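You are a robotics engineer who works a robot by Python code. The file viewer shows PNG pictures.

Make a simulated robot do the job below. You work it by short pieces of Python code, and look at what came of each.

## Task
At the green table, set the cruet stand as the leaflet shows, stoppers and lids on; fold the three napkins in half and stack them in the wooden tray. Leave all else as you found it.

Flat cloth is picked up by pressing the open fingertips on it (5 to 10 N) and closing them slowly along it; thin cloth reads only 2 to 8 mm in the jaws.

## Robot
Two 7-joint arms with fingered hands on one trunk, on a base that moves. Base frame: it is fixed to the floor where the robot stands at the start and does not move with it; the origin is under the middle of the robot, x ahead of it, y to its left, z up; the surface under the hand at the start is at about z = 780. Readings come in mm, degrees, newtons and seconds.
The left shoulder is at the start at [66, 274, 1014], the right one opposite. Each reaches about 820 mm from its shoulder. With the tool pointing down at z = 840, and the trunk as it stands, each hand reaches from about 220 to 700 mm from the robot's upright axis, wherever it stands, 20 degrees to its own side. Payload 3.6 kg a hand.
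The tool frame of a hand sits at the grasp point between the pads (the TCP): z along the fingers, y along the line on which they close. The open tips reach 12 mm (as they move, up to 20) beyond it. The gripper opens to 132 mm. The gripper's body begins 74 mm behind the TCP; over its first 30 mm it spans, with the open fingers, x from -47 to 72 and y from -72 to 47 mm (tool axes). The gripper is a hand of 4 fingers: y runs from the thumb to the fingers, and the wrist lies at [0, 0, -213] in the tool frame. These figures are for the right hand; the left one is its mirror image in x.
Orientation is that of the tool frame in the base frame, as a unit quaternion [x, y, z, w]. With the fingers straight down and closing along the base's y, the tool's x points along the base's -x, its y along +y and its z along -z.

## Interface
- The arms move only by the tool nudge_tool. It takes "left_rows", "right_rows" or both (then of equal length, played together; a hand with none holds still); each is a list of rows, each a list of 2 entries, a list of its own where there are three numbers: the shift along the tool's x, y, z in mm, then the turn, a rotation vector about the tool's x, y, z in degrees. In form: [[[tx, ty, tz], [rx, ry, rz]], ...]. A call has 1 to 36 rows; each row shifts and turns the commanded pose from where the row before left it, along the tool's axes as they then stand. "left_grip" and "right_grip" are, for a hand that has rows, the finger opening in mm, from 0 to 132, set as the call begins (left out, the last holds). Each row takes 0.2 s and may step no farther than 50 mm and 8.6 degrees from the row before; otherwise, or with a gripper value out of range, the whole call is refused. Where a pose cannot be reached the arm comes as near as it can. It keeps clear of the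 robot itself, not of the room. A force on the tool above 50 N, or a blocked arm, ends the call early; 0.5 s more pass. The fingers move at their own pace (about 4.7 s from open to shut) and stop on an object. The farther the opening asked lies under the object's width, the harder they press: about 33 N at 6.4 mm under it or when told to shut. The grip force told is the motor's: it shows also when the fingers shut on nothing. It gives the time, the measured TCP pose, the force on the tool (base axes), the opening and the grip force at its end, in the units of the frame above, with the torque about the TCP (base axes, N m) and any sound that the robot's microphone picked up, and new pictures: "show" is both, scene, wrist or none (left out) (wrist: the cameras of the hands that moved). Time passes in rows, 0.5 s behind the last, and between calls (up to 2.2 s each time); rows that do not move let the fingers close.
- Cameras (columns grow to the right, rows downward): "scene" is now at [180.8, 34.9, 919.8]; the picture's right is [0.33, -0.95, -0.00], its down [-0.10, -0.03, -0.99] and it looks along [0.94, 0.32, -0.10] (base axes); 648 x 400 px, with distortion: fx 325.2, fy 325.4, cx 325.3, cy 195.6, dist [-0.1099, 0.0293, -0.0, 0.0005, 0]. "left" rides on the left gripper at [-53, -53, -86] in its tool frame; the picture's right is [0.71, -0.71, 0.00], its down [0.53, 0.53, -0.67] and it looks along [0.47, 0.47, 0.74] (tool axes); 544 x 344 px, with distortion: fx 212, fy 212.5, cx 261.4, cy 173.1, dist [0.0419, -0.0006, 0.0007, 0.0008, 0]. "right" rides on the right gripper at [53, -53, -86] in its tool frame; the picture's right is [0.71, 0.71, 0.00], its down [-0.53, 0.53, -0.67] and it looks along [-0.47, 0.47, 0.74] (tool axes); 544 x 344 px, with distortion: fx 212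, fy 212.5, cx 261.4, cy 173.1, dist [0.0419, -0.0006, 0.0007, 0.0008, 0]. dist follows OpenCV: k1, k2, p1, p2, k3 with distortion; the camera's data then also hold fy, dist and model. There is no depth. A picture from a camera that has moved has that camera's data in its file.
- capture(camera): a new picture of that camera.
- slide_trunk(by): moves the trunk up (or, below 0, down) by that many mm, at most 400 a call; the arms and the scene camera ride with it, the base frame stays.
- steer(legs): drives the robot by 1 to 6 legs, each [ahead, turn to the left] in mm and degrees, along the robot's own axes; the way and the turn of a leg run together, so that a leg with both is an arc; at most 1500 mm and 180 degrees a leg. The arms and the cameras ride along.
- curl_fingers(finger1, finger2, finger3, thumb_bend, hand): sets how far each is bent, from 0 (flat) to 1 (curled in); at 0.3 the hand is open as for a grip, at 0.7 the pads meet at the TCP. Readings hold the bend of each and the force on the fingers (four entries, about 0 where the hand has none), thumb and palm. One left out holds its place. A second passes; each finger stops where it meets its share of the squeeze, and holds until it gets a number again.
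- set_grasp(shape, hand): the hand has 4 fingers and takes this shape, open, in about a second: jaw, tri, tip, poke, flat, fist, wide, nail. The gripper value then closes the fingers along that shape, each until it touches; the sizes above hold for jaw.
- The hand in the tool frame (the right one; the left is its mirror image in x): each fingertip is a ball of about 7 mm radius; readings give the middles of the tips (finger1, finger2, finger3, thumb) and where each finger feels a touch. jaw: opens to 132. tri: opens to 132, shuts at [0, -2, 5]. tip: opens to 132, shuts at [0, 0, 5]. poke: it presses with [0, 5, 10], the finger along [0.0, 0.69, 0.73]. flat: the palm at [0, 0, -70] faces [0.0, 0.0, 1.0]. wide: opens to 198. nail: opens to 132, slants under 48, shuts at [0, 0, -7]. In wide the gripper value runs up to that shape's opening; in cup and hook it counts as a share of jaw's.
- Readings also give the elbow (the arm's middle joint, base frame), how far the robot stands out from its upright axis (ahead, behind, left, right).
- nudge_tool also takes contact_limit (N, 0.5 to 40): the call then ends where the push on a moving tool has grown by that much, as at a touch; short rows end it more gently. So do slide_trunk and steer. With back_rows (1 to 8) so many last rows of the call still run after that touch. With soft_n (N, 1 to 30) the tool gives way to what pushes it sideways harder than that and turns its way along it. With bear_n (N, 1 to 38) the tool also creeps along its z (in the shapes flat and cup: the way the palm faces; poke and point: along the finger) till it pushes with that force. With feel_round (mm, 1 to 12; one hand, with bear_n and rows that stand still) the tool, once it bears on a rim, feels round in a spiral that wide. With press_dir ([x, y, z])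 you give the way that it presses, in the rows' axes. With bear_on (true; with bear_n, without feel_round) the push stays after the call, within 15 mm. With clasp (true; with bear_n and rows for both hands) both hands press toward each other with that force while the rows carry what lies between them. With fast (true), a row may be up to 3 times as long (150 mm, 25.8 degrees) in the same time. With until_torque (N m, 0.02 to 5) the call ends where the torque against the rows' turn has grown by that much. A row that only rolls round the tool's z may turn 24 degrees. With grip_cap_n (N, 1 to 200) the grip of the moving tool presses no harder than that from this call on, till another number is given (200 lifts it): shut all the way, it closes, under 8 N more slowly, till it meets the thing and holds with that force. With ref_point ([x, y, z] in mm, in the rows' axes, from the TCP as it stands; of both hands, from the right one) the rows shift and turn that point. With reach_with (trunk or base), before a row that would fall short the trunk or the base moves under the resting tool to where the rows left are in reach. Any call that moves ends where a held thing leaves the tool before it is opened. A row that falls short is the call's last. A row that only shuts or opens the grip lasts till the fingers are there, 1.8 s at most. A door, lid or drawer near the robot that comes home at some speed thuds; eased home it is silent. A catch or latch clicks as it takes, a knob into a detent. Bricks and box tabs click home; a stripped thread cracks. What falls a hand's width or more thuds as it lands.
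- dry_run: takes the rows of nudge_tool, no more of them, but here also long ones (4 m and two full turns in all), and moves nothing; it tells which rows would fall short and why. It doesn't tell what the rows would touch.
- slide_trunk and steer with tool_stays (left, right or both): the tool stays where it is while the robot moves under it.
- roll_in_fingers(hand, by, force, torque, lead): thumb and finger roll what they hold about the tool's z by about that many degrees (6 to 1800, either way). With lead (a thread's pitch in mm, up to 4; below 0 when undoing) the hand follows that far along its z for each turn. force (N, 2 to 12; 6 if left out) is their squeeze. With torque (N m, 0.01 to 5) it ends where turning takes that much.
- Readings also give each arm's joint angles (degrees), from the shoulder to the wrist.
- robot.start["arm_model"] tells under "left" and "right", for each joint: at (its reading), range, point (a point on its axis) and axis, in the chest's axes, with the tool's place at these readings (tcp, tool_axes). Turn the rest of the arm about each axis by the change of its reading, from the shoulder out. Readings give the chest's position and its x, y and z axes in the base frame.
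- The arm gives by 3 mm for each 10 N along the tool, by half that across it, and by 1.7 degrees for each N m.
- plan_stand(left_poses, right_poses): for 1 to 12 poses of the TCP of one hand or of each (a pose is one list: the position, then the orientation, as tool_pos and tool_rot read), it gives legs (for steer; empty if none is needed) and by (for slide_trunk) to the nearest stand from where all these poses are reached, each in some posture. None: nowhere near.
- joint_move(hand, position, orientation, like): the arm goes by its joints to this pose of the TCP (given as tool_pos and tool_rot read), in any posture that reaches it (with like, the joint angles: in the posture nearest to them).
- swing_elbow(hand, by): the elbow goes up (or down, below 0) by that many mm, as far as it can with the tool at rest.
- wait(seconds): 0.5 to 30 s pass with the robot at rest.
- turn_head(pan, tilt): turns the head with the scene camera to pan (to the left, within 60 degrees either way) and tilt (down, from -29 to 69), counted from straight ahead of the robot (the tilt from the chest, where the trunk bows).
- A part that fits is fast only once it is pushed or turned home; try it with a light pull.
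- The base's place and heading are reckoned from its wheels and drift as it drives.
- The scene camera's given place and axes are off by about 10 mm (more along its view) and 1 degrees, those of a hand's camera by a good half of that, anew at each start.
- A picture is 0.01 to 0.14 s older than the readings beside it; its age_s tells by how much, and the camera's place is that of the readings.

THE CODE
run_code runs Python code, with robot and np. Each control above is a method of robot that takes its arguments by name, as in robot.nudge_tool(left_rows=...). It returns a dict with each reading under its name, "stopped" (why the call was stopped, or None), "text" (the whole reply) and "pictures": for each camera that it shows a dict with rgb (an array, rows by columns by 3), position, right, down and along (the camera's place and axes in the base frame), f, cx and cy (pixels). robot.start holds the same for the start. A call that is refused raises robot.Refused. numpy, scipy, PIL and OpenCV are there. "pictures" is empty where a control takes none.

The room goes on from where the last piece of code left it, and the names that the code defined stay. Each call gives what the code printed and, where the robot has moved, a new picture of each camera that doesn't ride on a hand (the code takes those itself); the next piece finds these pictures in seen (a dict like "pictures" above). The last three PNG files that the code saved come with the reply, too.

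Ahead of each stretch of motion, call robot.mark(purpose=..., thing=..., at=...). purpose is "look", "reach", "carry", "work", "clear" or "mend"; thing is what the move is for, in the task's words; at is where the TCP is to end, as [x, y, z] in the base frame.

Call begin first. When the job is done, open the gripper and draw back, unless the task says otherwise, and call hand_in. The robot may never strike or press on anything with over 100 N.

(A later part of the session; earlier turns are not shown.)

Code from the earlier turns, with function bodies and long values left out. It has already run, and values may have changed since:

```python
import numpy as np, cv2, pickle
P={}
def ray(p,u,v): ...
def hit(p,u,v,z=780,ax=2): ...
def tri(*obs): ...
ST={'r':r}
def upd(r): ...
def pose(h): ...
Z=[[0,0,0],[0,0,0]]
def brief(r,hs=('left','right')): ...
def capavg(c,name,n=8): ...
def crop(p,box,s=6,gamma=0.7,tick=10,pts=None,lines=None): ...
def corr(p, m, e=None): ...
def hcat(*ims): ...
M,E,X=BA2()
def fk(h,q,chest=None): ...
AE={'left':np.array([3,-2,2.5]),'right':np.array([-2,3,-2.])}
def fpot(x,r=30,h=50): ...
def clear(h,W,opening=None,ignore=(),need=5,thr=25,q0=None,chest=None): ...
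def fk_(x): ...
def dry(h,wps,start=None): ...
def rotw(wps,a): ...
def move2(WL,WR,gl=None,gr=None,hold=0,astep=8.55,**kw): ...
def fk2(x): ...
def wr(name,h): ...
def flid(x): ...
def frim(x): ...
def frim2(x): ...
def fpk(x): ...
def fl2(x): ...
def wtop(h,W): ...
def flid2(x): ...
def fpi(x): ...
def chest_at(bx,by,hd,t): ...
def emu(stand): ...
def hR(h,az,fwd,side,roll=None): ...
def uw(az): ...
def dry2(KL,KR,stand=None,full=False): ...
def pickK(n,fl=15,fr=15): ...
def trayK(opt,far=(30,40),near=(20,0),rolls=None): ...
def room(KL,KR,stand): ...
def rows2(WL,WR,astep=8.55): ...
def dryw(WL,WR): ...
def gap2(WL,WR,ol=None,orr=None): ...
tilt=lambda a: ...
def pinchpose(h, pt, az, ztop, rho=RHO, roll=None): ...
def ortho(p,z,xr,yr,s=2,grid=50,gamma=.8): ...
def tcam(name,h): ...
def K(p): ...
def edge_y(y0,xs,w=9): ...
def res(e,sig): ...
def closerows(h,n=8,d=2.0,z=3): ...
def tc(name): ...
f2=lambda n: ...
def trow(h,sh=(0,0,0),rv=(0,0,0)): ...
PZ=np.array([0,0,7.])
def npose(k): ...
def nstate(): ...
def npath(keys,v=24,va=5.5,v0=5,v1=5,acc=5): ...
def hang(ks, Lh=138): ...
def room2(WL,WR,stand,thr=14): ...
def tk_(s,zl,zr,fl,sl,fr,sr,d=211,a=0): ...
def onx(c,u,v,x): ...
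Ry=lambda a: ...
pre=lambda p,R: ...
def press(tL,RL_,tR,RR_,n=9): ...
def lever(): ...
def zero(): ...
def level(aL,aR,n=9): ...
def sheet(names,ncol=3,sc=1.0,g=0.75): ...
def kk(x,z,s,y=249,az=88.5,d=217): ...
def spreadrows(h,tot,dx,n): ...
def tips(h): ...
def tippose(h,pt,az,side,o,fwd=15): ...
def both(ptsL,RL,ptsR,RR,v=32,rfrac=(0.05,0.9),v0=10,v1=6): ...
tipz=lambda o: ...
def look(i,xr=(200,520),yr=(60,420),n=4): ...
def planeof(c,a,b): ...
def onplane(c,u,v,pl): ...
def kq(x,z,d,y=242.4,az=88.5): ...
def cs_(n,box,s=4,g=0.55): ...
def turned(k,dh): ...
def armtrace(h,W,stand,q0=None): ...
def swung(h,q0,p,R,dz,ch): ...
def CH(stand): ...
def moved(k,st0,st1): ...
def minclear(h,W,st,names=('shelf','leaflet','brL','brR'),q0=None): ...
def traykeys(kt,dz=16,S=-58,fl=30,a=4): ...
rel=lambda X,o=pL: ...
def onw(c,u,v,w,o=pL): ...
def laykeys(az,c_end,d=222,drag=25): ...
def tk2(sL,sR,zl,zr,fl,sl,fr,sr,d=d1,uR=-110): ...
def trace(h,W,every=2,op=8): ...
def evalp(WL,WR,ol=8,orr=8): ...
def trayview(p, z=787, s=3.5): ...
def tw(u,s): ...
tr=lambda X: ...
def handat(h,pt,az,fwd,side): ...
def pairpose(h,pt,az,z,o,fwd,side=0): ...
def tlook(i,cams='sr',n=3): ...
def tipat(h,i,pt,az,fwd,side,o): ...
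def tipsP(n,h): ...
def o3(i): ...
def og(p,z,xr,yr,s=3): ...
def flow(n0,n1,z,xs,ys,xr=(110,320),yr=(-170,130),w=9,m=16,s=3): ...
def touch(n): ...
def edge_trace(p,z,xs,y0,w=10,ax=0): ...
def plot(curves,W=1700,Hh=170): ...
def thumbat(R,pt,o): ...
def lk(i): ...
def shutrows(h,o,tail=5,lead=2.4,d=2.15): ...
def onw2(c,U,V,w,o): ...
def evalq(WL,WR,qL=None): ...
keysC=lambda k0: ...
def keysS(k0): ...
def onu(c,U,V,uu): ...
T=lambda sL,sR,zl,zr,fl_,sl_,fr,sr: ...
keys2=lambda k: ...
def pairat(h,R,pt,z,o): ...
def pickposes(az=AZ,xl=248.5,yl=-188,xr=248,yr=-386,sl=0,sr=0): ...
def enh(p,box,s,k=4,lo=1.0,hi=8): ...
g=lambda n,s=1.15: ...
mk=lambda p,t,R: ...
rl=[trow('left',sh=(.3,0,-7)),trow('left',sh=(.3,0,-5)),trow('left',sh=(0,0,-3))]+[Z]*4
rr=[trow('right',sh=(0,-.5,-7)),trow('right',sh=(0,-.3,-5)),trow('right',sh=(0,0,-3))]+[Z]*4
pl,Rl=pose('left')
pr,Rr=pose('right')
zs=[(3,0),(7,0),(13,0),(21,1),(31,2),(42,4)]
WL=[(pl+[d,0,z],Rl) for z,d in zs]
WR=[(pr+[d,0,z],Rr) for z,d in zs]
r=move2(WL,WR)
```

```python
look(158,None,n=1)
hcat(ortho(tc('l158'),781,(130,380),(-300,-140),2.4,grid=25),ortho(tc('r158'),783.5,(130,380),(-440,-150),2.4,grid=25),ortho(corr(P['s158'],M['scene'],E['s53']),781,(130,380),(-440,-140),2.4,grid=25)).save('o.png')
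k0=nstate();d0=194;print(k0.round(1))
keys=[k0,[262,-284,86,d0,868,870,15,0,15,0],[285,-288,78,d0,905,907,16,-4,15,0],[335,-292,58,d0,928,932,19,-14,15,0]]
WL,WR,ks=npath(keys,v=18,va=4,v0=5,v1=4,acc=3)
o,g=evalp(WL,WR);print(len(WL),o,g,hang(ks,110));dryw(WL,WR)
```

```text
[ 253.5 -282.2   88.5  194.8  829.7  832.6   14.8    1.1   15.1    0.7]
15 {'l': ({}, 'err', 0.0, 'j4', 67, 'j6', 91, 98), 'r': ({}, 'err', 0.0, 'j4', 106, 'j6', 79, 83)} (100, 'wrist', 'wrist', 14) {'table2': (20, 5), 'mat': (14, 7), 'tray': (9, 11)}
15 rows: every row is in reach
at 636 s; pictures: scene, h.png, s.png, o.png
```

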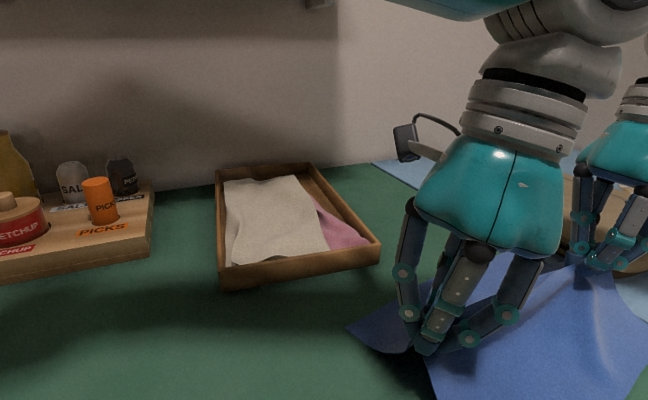

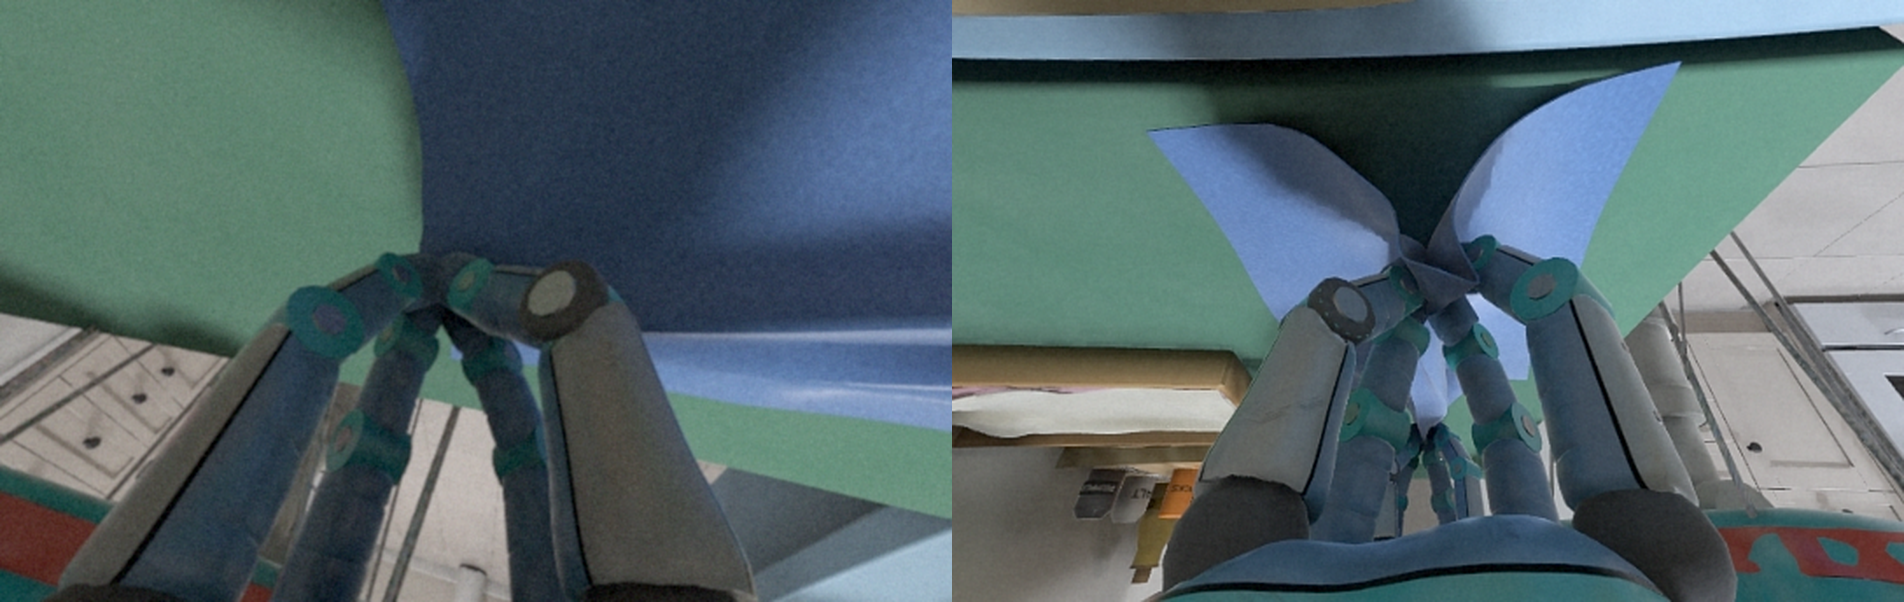

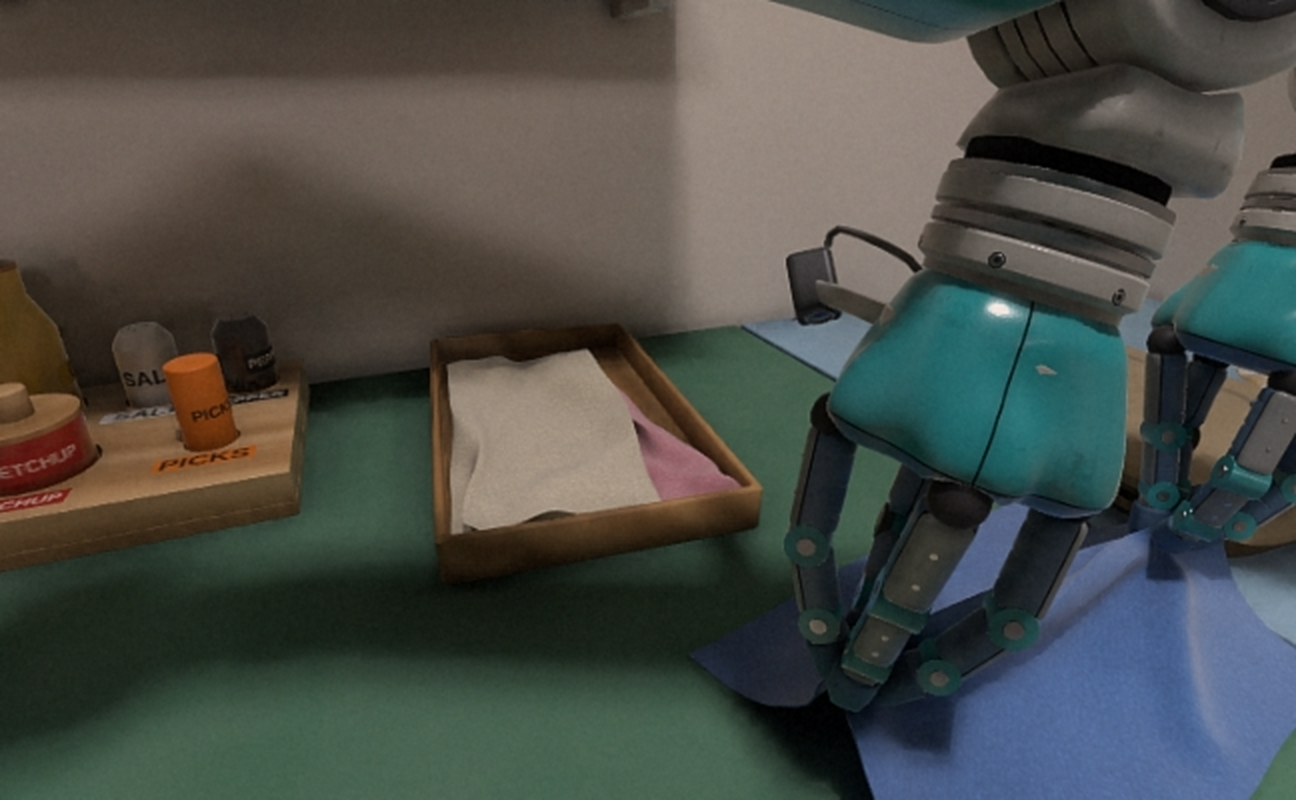

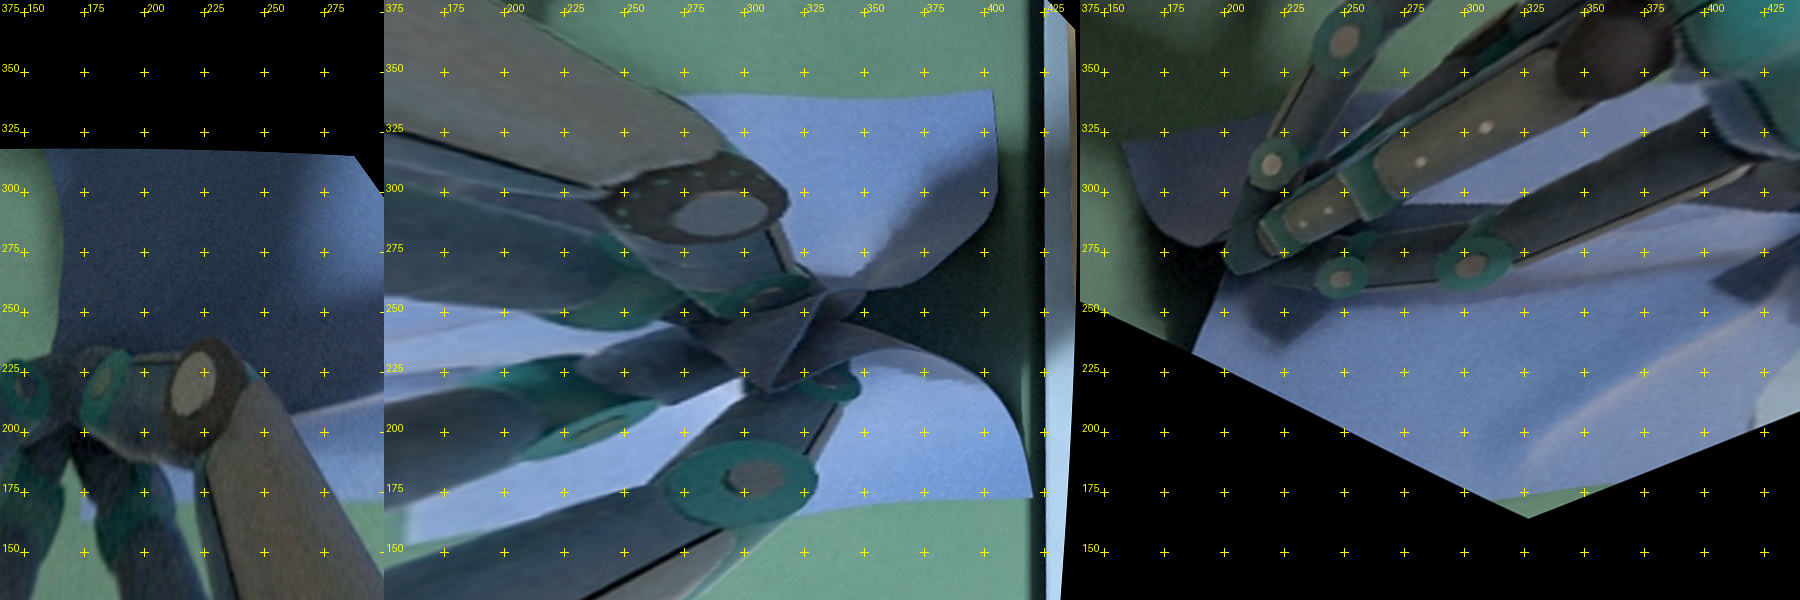

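```python
keys=[k0,[260,-283,87,d0,868,870,15,0,15,0],[278,-286,80,d0,908,910,16,-3,15,0],[315,-292,62,d0,934,937,18,-12,15,0],[345,-300,48,d0,938,942,21,-19,15,0]]
WL,WR,ks=npath(keys,v=16,va=3.5,v0=4,v1=3,acc=3)
o,g=evalp(WL,WR);print(len(WL),o,g,hang(ks,112));assert g[0]>30 and dryw(WL,WR)
robot.mark(purpose='carry',thing='blue napkin',at=[round(float(v)) for v in WL[-1][0]])
r=move2(WL,WR,hold=2)
look(159,None,n=1);print(nstate().round(1))
```

```text
20 {'l': ({}, 'err', 0.0, 'j4', 68, 'j6', 88, 98), 'r': ({}, 'err', 0.0, 'j4', 106, 'j6', 79, 84)} (95, 'body', 'body', 19) {'table2': (21, 5), 'mat': (16, 9), 'tray': (15, 13)}
20 rows: every row is in reach
t 642.8 stopped None
left [404.0, -227.1, 940.6] [-0.056, 0.968, 0.019, 0.244] F [2.2, -0.4, -0.3] T [0.02, 0.3, 0.03] open 1.3 g 9.2 ff [0.1, 0.0, 0.0, 0.0, 0.0, 0.1] q [109.1, 7.5, -87.8, 68.9, -98.3, 89.1, 22.4] elb [338.9, 43.1, 1178.9]
right [283.5, -375.3, 947.4] [-0.027, 0.991, 0.095, 0.089] F [0.4, 0.2, -0.4] T [-0.04, 0.05, 0.02] open 0.0 g 8.6 ff [0.1, 0.0, 0.1, 0.0, 0.0, 0.0] q [71.8, 70.3, -55.8, 112.3, 97.8, -81.5, -58.1] elb [-5.2, -557.0, 1122.0]
["left joints allow a turn about the tool's z of: [190.0, -150.0]", "right joints allow a turn about the tool's z of: [230.0, -110.0]"]
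[ 345.4 -299.5   47.8  194.1  937.9  941.3   21.3  -19.1   15.     0.2]
at 643 s; pictures: scene, h.png, s.png
```

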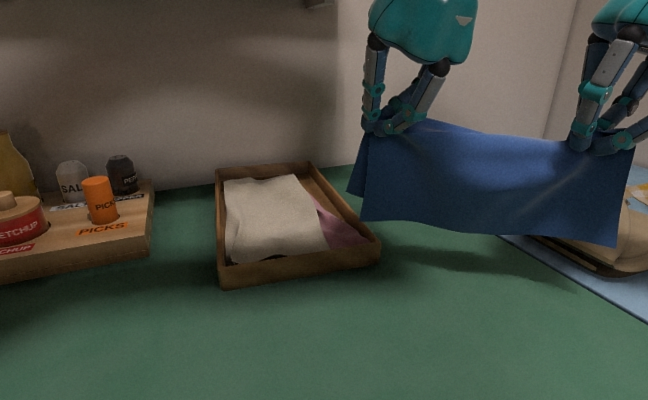

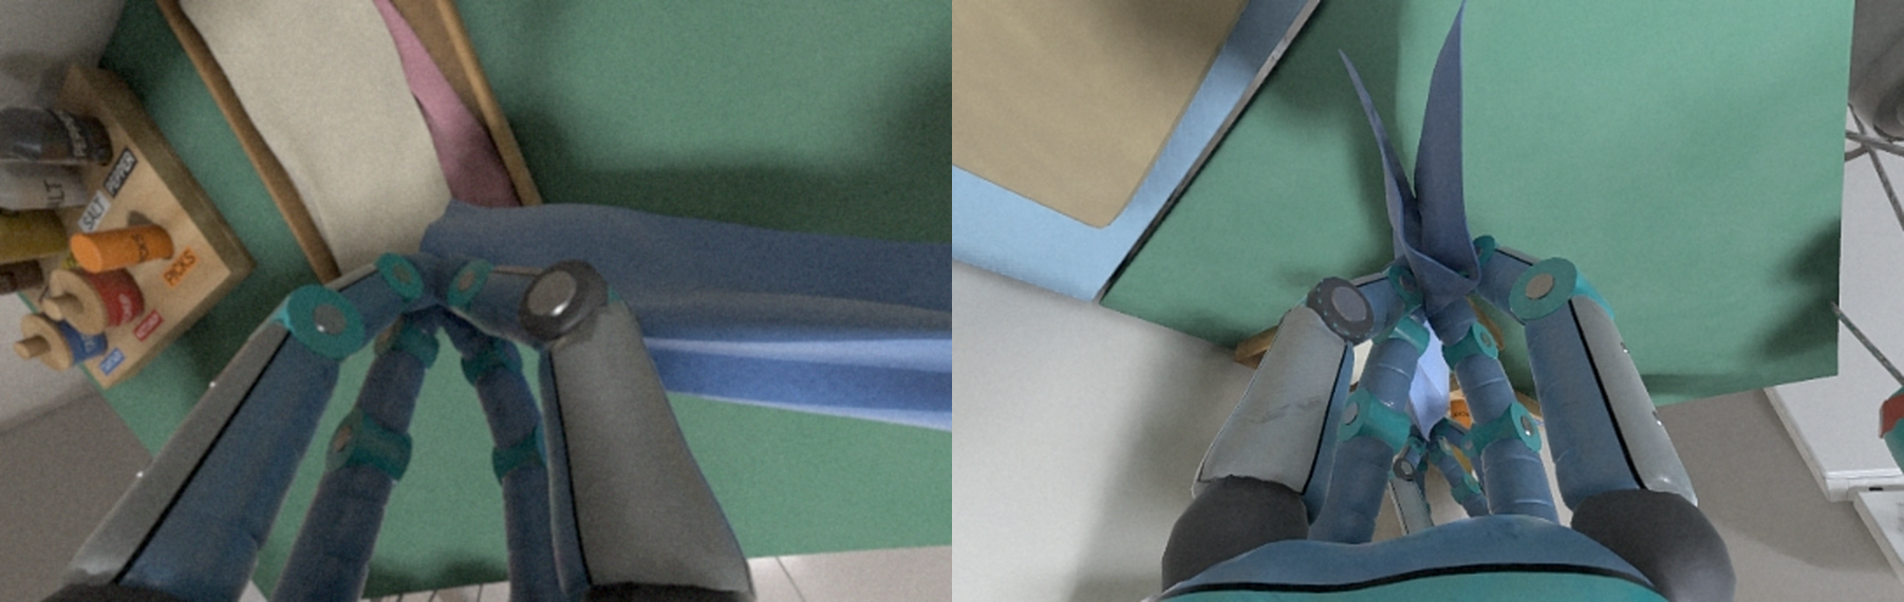

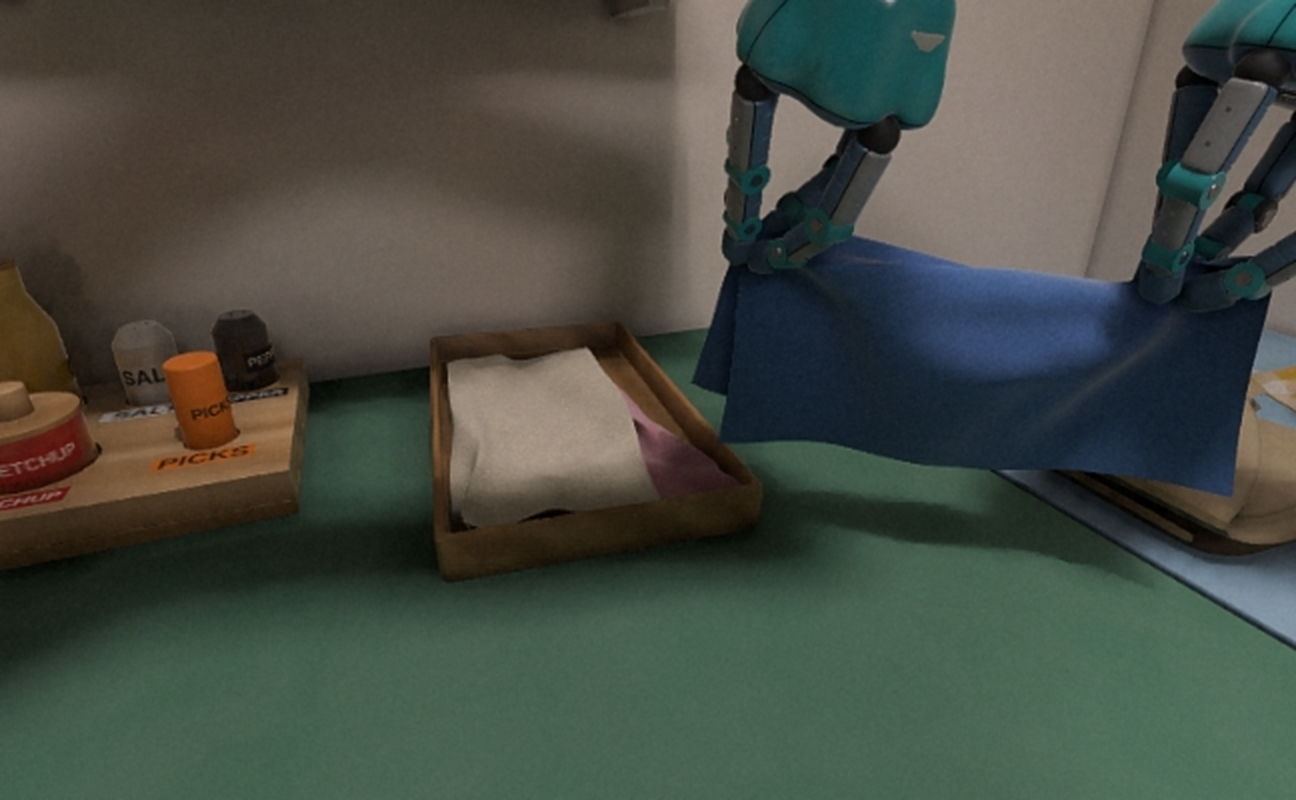

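```python
look(160,None,n=2)
sc=corr(P['s160'],M['scene'],E['s53']);lc=tc('l160');rc=tc('r160');k0=nstate();u,w=uw(k0[2]);c0=np.array([k0[0],k0[1],0])
nf=lambda X:np.array([(X-c0)@u,(X-c0)@w,X[2]]).round(1)
X,e=tri((sc,693/2,383/2),(lc,452/1.75,201/1.75));print('far-left',nf(X),e)
X,e=tri((sc,1232/2,495/2),(rc,(1465-952)/1.75,-2));print('near-right',nf(X),e)
def along(p,a,b,ws):
    o,d=ray(p,a,b);return [nf(o+d*(x-(o-c0)@w)/(d@w)).tolist() for x in ws]
print('near-left',along(sc,722/2,443/2,(-10,0,10,20)))
print('near mid',along(sc,930/2,464/2,(0,10,20)))
print('top of ridge',along(sc,860/2,238/2,(-20,-10,0)),along(sc,1080/2,276/2,(-10,0)))
print('far-right',[nf(hit(rc,(1339-952)/1.75,48/1.75,z)).tolist() for z in (825,835,845,855)])
print('near-right',[nf(hit(rc,(1465-952)/1.75,-2,z)).tolist() for z in (835,845,855)])
hcat(crop(P['s160'],(335,100,470,235),s=6,gamma=.55),crop(P['s160'],(540,110,648,255),s=6,gamma=.55)).save('a.png')
hcat(crop(P['r160'],(200,0,330,260),s=4,gamma=.7,tick=20),crop(P['l160'],(220,90,544,260),s=4,gamma=.6,tick=20)).save('b.png')
```

```text
far-left [124.1 -12.4 852.1] [array([-0.4, -0.2]), array([0.5, 0. ])]
near-right [-141.1   16.   847.3] [array([2.4, 1.3]), array([-2.2,  3.6])]
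near-left [[104.1, -10.0, 818.1], [102.2, 0.0, 823.6], [100.4, 10.0, 829.1], [98.5, 20.0, 834.7]]
near mid [[-7.9, 0.0, 831.3], [-6.3, 10.0, 836.6], [-4.7, 20.0, 841.9]]
top of ridge [[43.6, -20.0, 939.5], [43.6, -10.0, 941.3], [43.5, 0.0, 943.1]] [[-57.0, -10.0, 933.9], [-53.9, 0.0, 935.9]]
far-right [[-117.5, -33.8, 825.0], [-121.7, -32.2, 835.0], [-126.0, -30.7, 845.0], [-130.2, -29.2, 855.0]]
near-right [[-138.8, 18.8, 835.0], [-142.1, 17.5, 845.0], [-145.4, 16.1, 855.0]]
at 643 s; pictures: s.png, a.png, b.png
```

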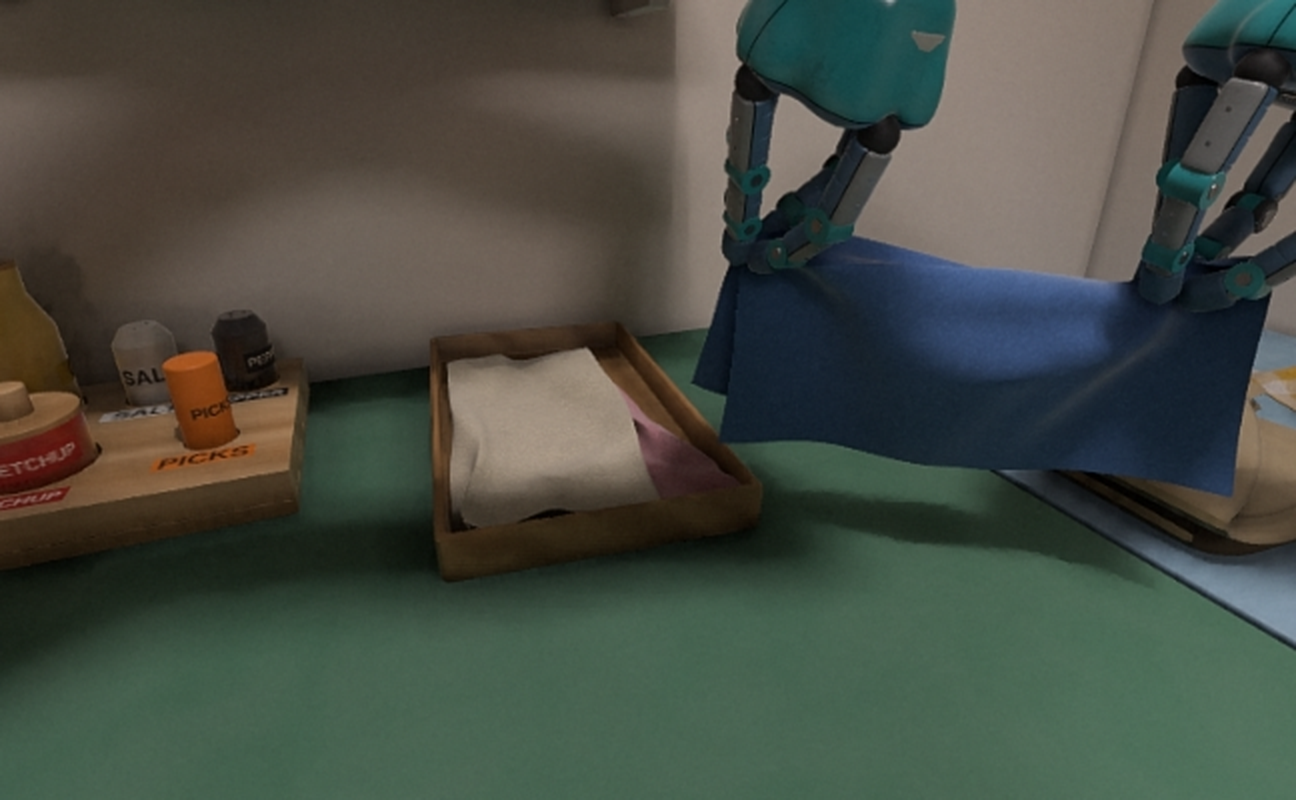

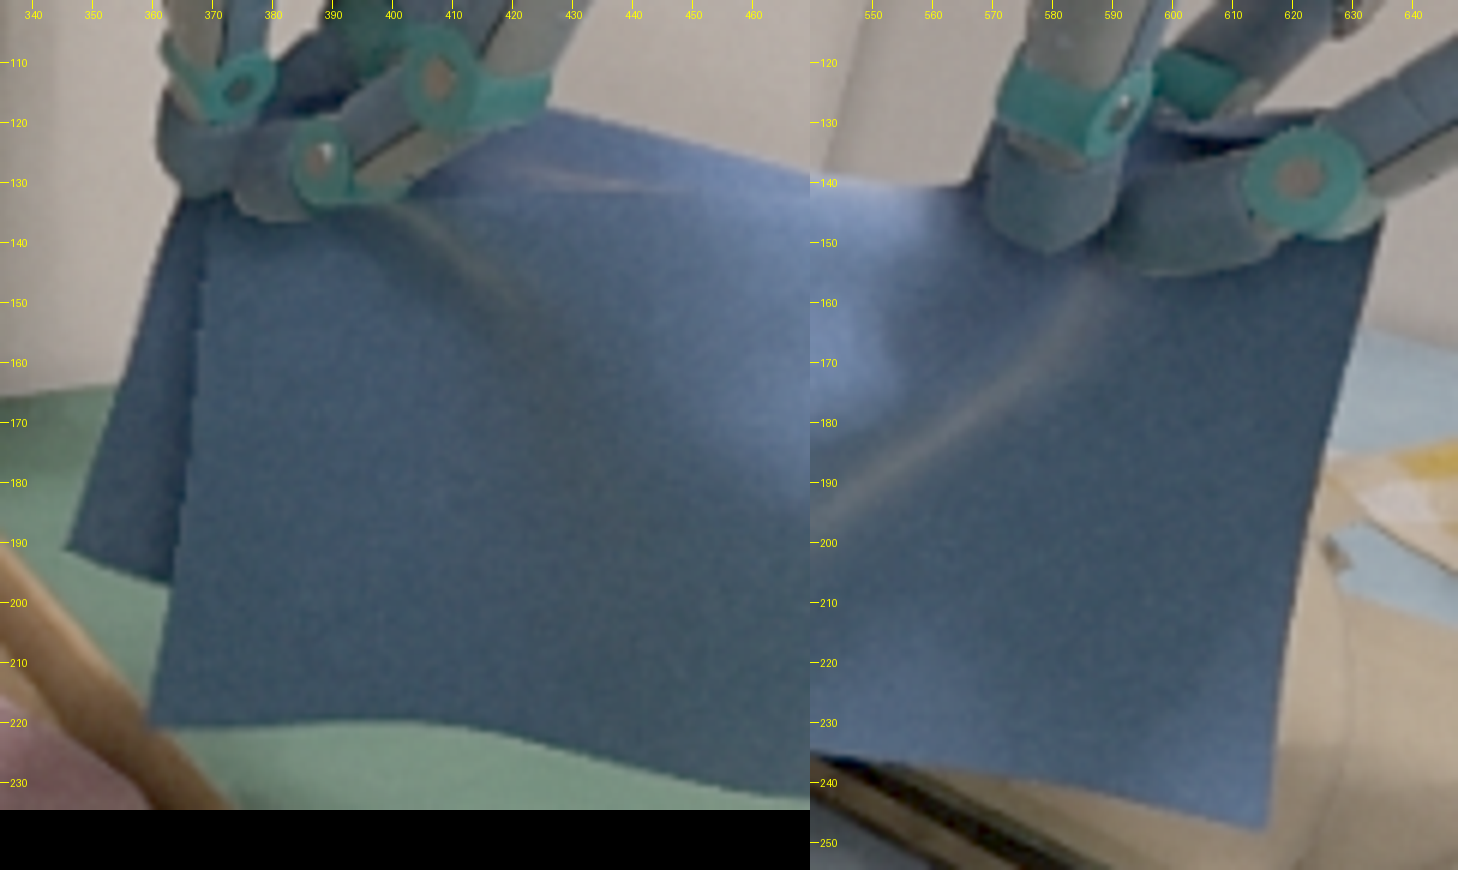

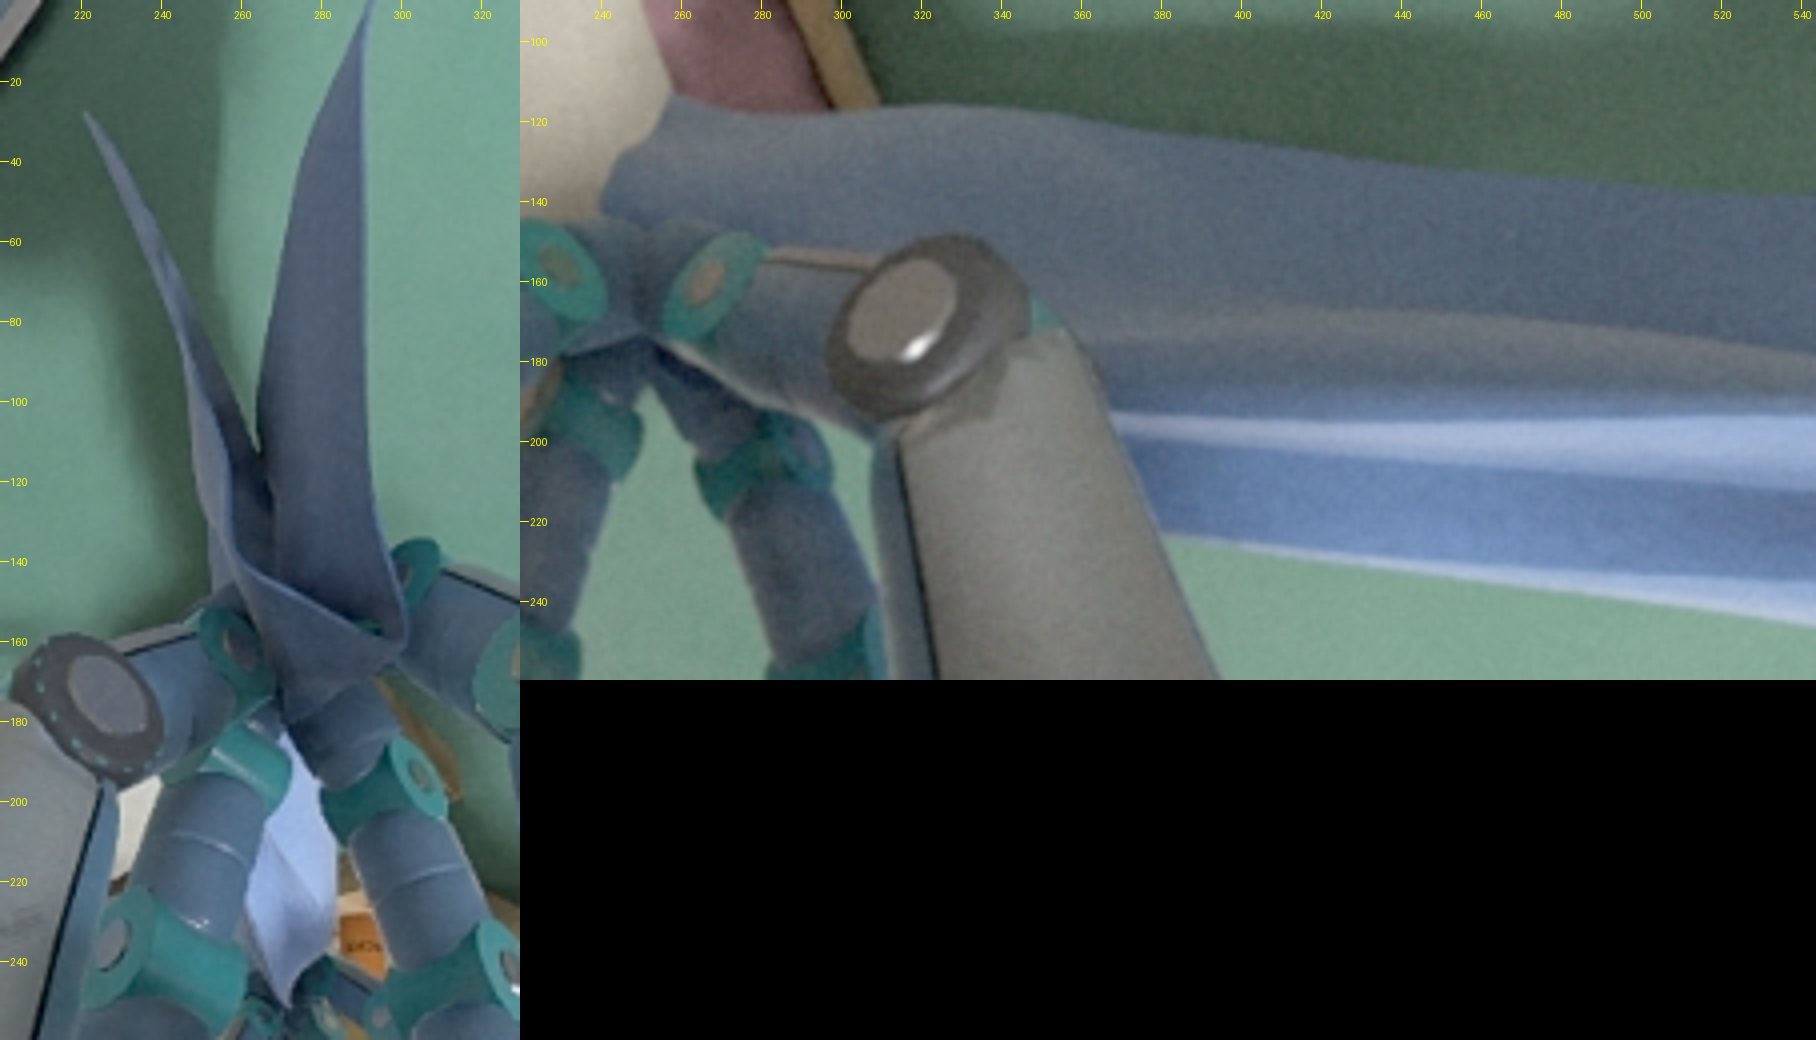

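```python
d0=194;U=-89
k0=nstate();ch=(np.array(ST['r']['chest position']),np.array(ST['r']['chest axes']))
keysC=lambda k0:[k0,[415,-312,26,d0,936,940,26,-33,16,0],[485,-305,5,d0,930,934,31,-46,18,0],T(-122,-122,916,918,33,-51,18,0),T(-114,-116,897,895,33,-51,18,0)]
keysS=lambda k0:[k0,T(-85,-85,892,890,33,-50,18,0),T(-55,-55,886,886,33,-47,18,-1),T(-26,-24,867,870,32,-41,18,-3),T(2,6,843,846,31,-34,17,-6),T(22,28,824,824,29,-27,17,-9)]
WL,WR,ks=npath(keysC(k0),v=18,va=4,v0=4,v1=5,acc=3);WL2,WR2,ks2=npath(keysS(ks[-1]),v=13,va=4,v0=5,v1=3,acc=3)
for dz in(-100,-130):
    q=swung('left',np.array(ST['r']['left_joint angles']),*pose('left'),dz,ch);print(dz,q.round(),fk('left',q,ch)[0][3].round())
    print('  ',len(WL),len(WL2),evalq(WL+WL2,WR+WR2,q))
print(hang(ks,110));print(dry2(WL[3::4]+WL2[2::3]+WL2[-1:],WR[3::4]+WR2[2::3]+WR2[-1:]))
```

```text
-100 [  89.    1.  -59.   68. -132.  110.   12.] [ 342.   42. 1079.]
   21 16 ({'l': ({'shelf': (19, 'wrist', 14), 'tray': (20, 'finger', 36)}, 'err', 0.0, 'j4', 43, 'j6', 29, 108), 'r': ({}, 'err', 0.0, 'j4', 66, 'j6', 80, 83)}, (61, 'wrist', 'body', 32))
-130 [  84.   -3.  -50.   68. -144.  115.    6.] [ 330.   37. 1049.]
   21 16 ({'l': ({'shelf': (20, 'wrist', 14), 'tray': (20, 'finger', 36)}, 'err', 0.0, 'j4', 43, 'j6', 33, 113), 'r': ({}, 'err', 0.0, 'j4', 66, 'j6', 80, 83)}, (61, 'wrist', 'body', 32))
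{'tray': (16, 20)}
every row is in reach
at 643 s; pictures: scene
```

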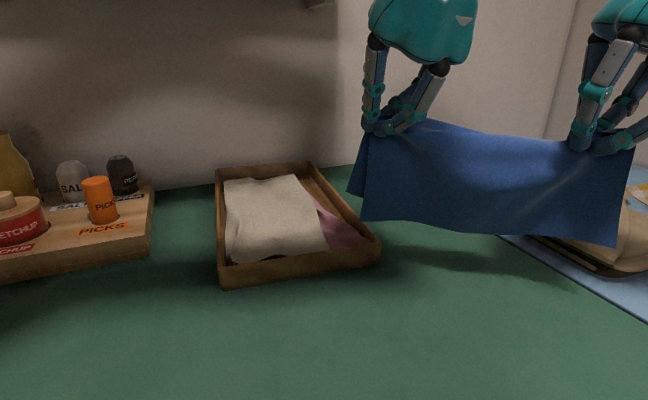

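```python
keysC=lambda k0:[k0,[415,-314,26,d0,931,936,26,-34,16,0],[485,-308,5,d0,920,925,31,-47,18,0],T(-124,-124,906,907,33,-51,18,0),T(-117,-118,896,894,33,-51,18,0)]
robot.mark(purpose='carry',thing='blue napkin',at=[641,-154,826])
r=upd(robot.swing_elbow(hand='left',by=-95));brief(r,['left'])
WL,WR,ks=npath(keysC(nstate()),v=18,va=4,v0=4,v1=4,acc=3);o,g=evalp(WL,WR);print(len(WL),o,g,hang(ks,110))
assert g[0]>25 and o['l'][0].get('shelf',(99,))[0]>=18
r=move2(WL[:10],WR[:10]);WLr,WRr=WL[10:],WR[10:];o,g=evalp(WLr,WRr);print(o,g)
if g[0]>25 and o['l'][0].get('shelf',(99,))[0]>=18:
    r=move2(WLr,WRr,hold=1)
look(161,None,n=1);print(nstate().round(1))
```

```text
t 644.4 stopped None
left [403.6, -227.1, 940.6] [-0.055, 0.968, 0.019, 0.243] F [1.9, -0.4, -0.3] T [0.03, 0.25, 0.04] open 1.3 g 9.5 ff [0.1, 0.1, 0.0, 0.0, 0.0, 0.0] q [89.9, 1.6, -59.7, 68.5, -130.2, 109.4, 13.1] elb [343.1, 43.2, 1083.0]
21 {'l': ({}, 'err', 0.0, 'j4', 41, 'j6', 28, 108), 'r': ({}, 'err', 0.0, 'j4', 86, 'j6', 80, 82)} (76, 'body', 'finger', 18) {'tray': (11, 9)}
t 647.0 stopped None
left [510.6, -274.5, 930.5] [0.114, 0.919, -0.135, 0.352] F [1.9, -1.5, -1.5] T [0.07, 0.1, 0.04] open 1.3 g 8.8 ff [0.0, 0.1, 0.1, 0.0, 0.0, 0.0] q [89.8, 12.1, -72.4, 68.2, -136.8, 73.8, -1.8] elb [376.9, 85.0, 1091.9]
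right [341.1, -352.8, 940.4] [0.2, 0.969, 0.079, 0.121] F [0.0, 0.2, -0.6] T [-0.04, -0.02, 0.01] open 0.0 g 9.2 ff [0.0, 0.2, 0.0, 0.0, 0.1, 0.1] q [75.7, 60.6, -59.3, 107.6, 86.6, -80.5, -26.6] elb [45.1, -536.0, 1114.2]
["left joints allow a turn about the tool's z of: [180.0, -190.0]", "right joints allow a turn about the tool's z of: [200.0, -140.0]"]
{'l': ({}, 'err', 0.0, 'j4', 41, 'j6', 25, 68), 'r': ({}, 'err', 0.0, 'j4', 86, 'j6', 80, 82)} (76, 'body', 'finger', 8)
t 650.2 stopped None
left [626.4, -289.8, 896.8] [0.263, 0.834, -0.302, 0.381] F [0.7, -2.8, -2.3] T [-0.05, -0.05, 0.11] open 1.3 g 8.9 ff [0.1, 0.0, 0.1, 0.1, 0.0, 0.0] q [82.1, 15.0, -73.1, 44.2, -119.6, 26.0, -43.3] elb [387.1, 112.0, 1055.0]
right [441.4, -276.2, 899.2] [0.429, 0.89, 0.049, 0.148] F [0.4, 0.2, -0.6] T [-0.06, 0.03, 0.01] open 0.0 g 9.0 ff [0.1, 0.0, 0.1, 0.0, 0.1, 0.0] q [82.1, 36.0, -67.4, 87.5, 71.4, -81.5, 6.6] elb [149.2, -447.9, 1093.0]
["left joints allow a turn about the tool's z of: [150.0, -250.0]", "right joints allow a turn about the tool's z of: [200.0, -180.0]"]
[ 536.  -284.9   -6.4  195.2  896.6  893.2   33.5  -50.7   17.9   -0.3]
at 651 s; pictures: scene, h.png, s.png
```

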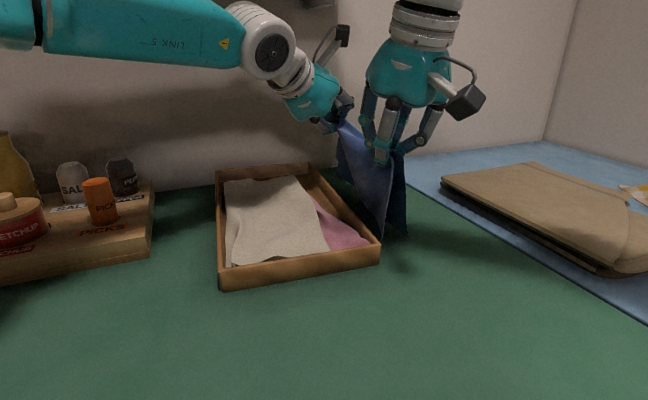

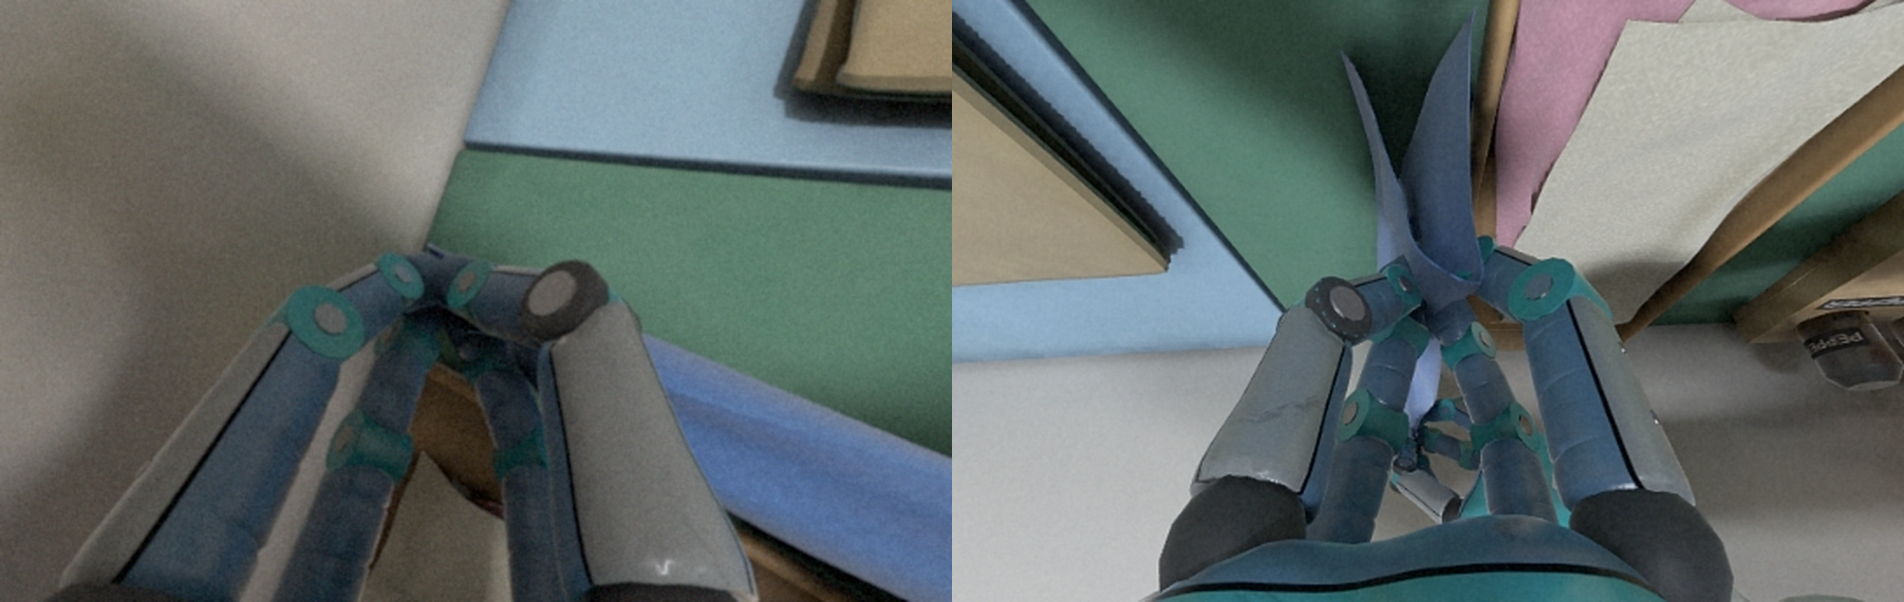

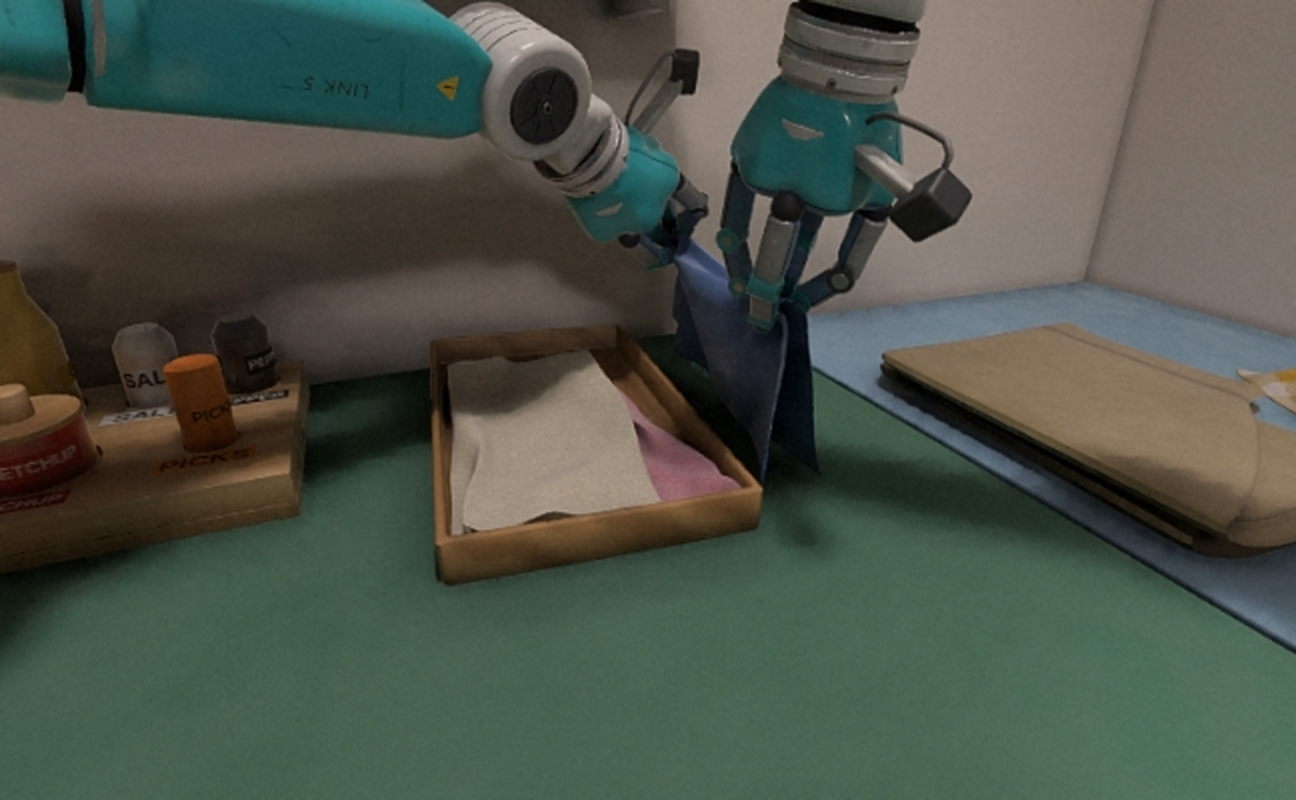

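```python
capavg('scene','s162',3);sc=corr(P['s162'],M['scene'],E['s53']);rc=tc('r161');lc=tc('l161')
crop(P['s162'],(320,105,430,255),s=8,gamma=.5).save('a.png')
for nm,a,b in(('bottom layer near corner',(763,482),(1474-952,8)),('top layer near corner',(819,473),(1342-952,50))):
    X,e=tri((sc,a[0]/2,a[1]/2),(rc,b[0]/1.75,b[1]/1.75));print(nm,tr(X),e)
print('pinches',[tr(pose(h)[0]+AE[h]+pose(h)[1].apply(PZ)) for h in('left','right')])
hcat(trayview(rc,z=807,s=2.5),trayview(sc,z=807,s=2.5)).save('b.png')
```

```text
bottom layer near corner [-128.2  -97.1  798.6] [array([1.5, 0.9]), array([1.9, 3. ])]
top layer near corner [-107.6 -149.   784. ] [array([1.6, 0.7]), array([2.4, 2.4])]
pinches [array([ 105.4, -116.7,  896.6]), array([ -89.8, -117.8,  893.2])]
at 651 s; pictures: a.png, b.png
```

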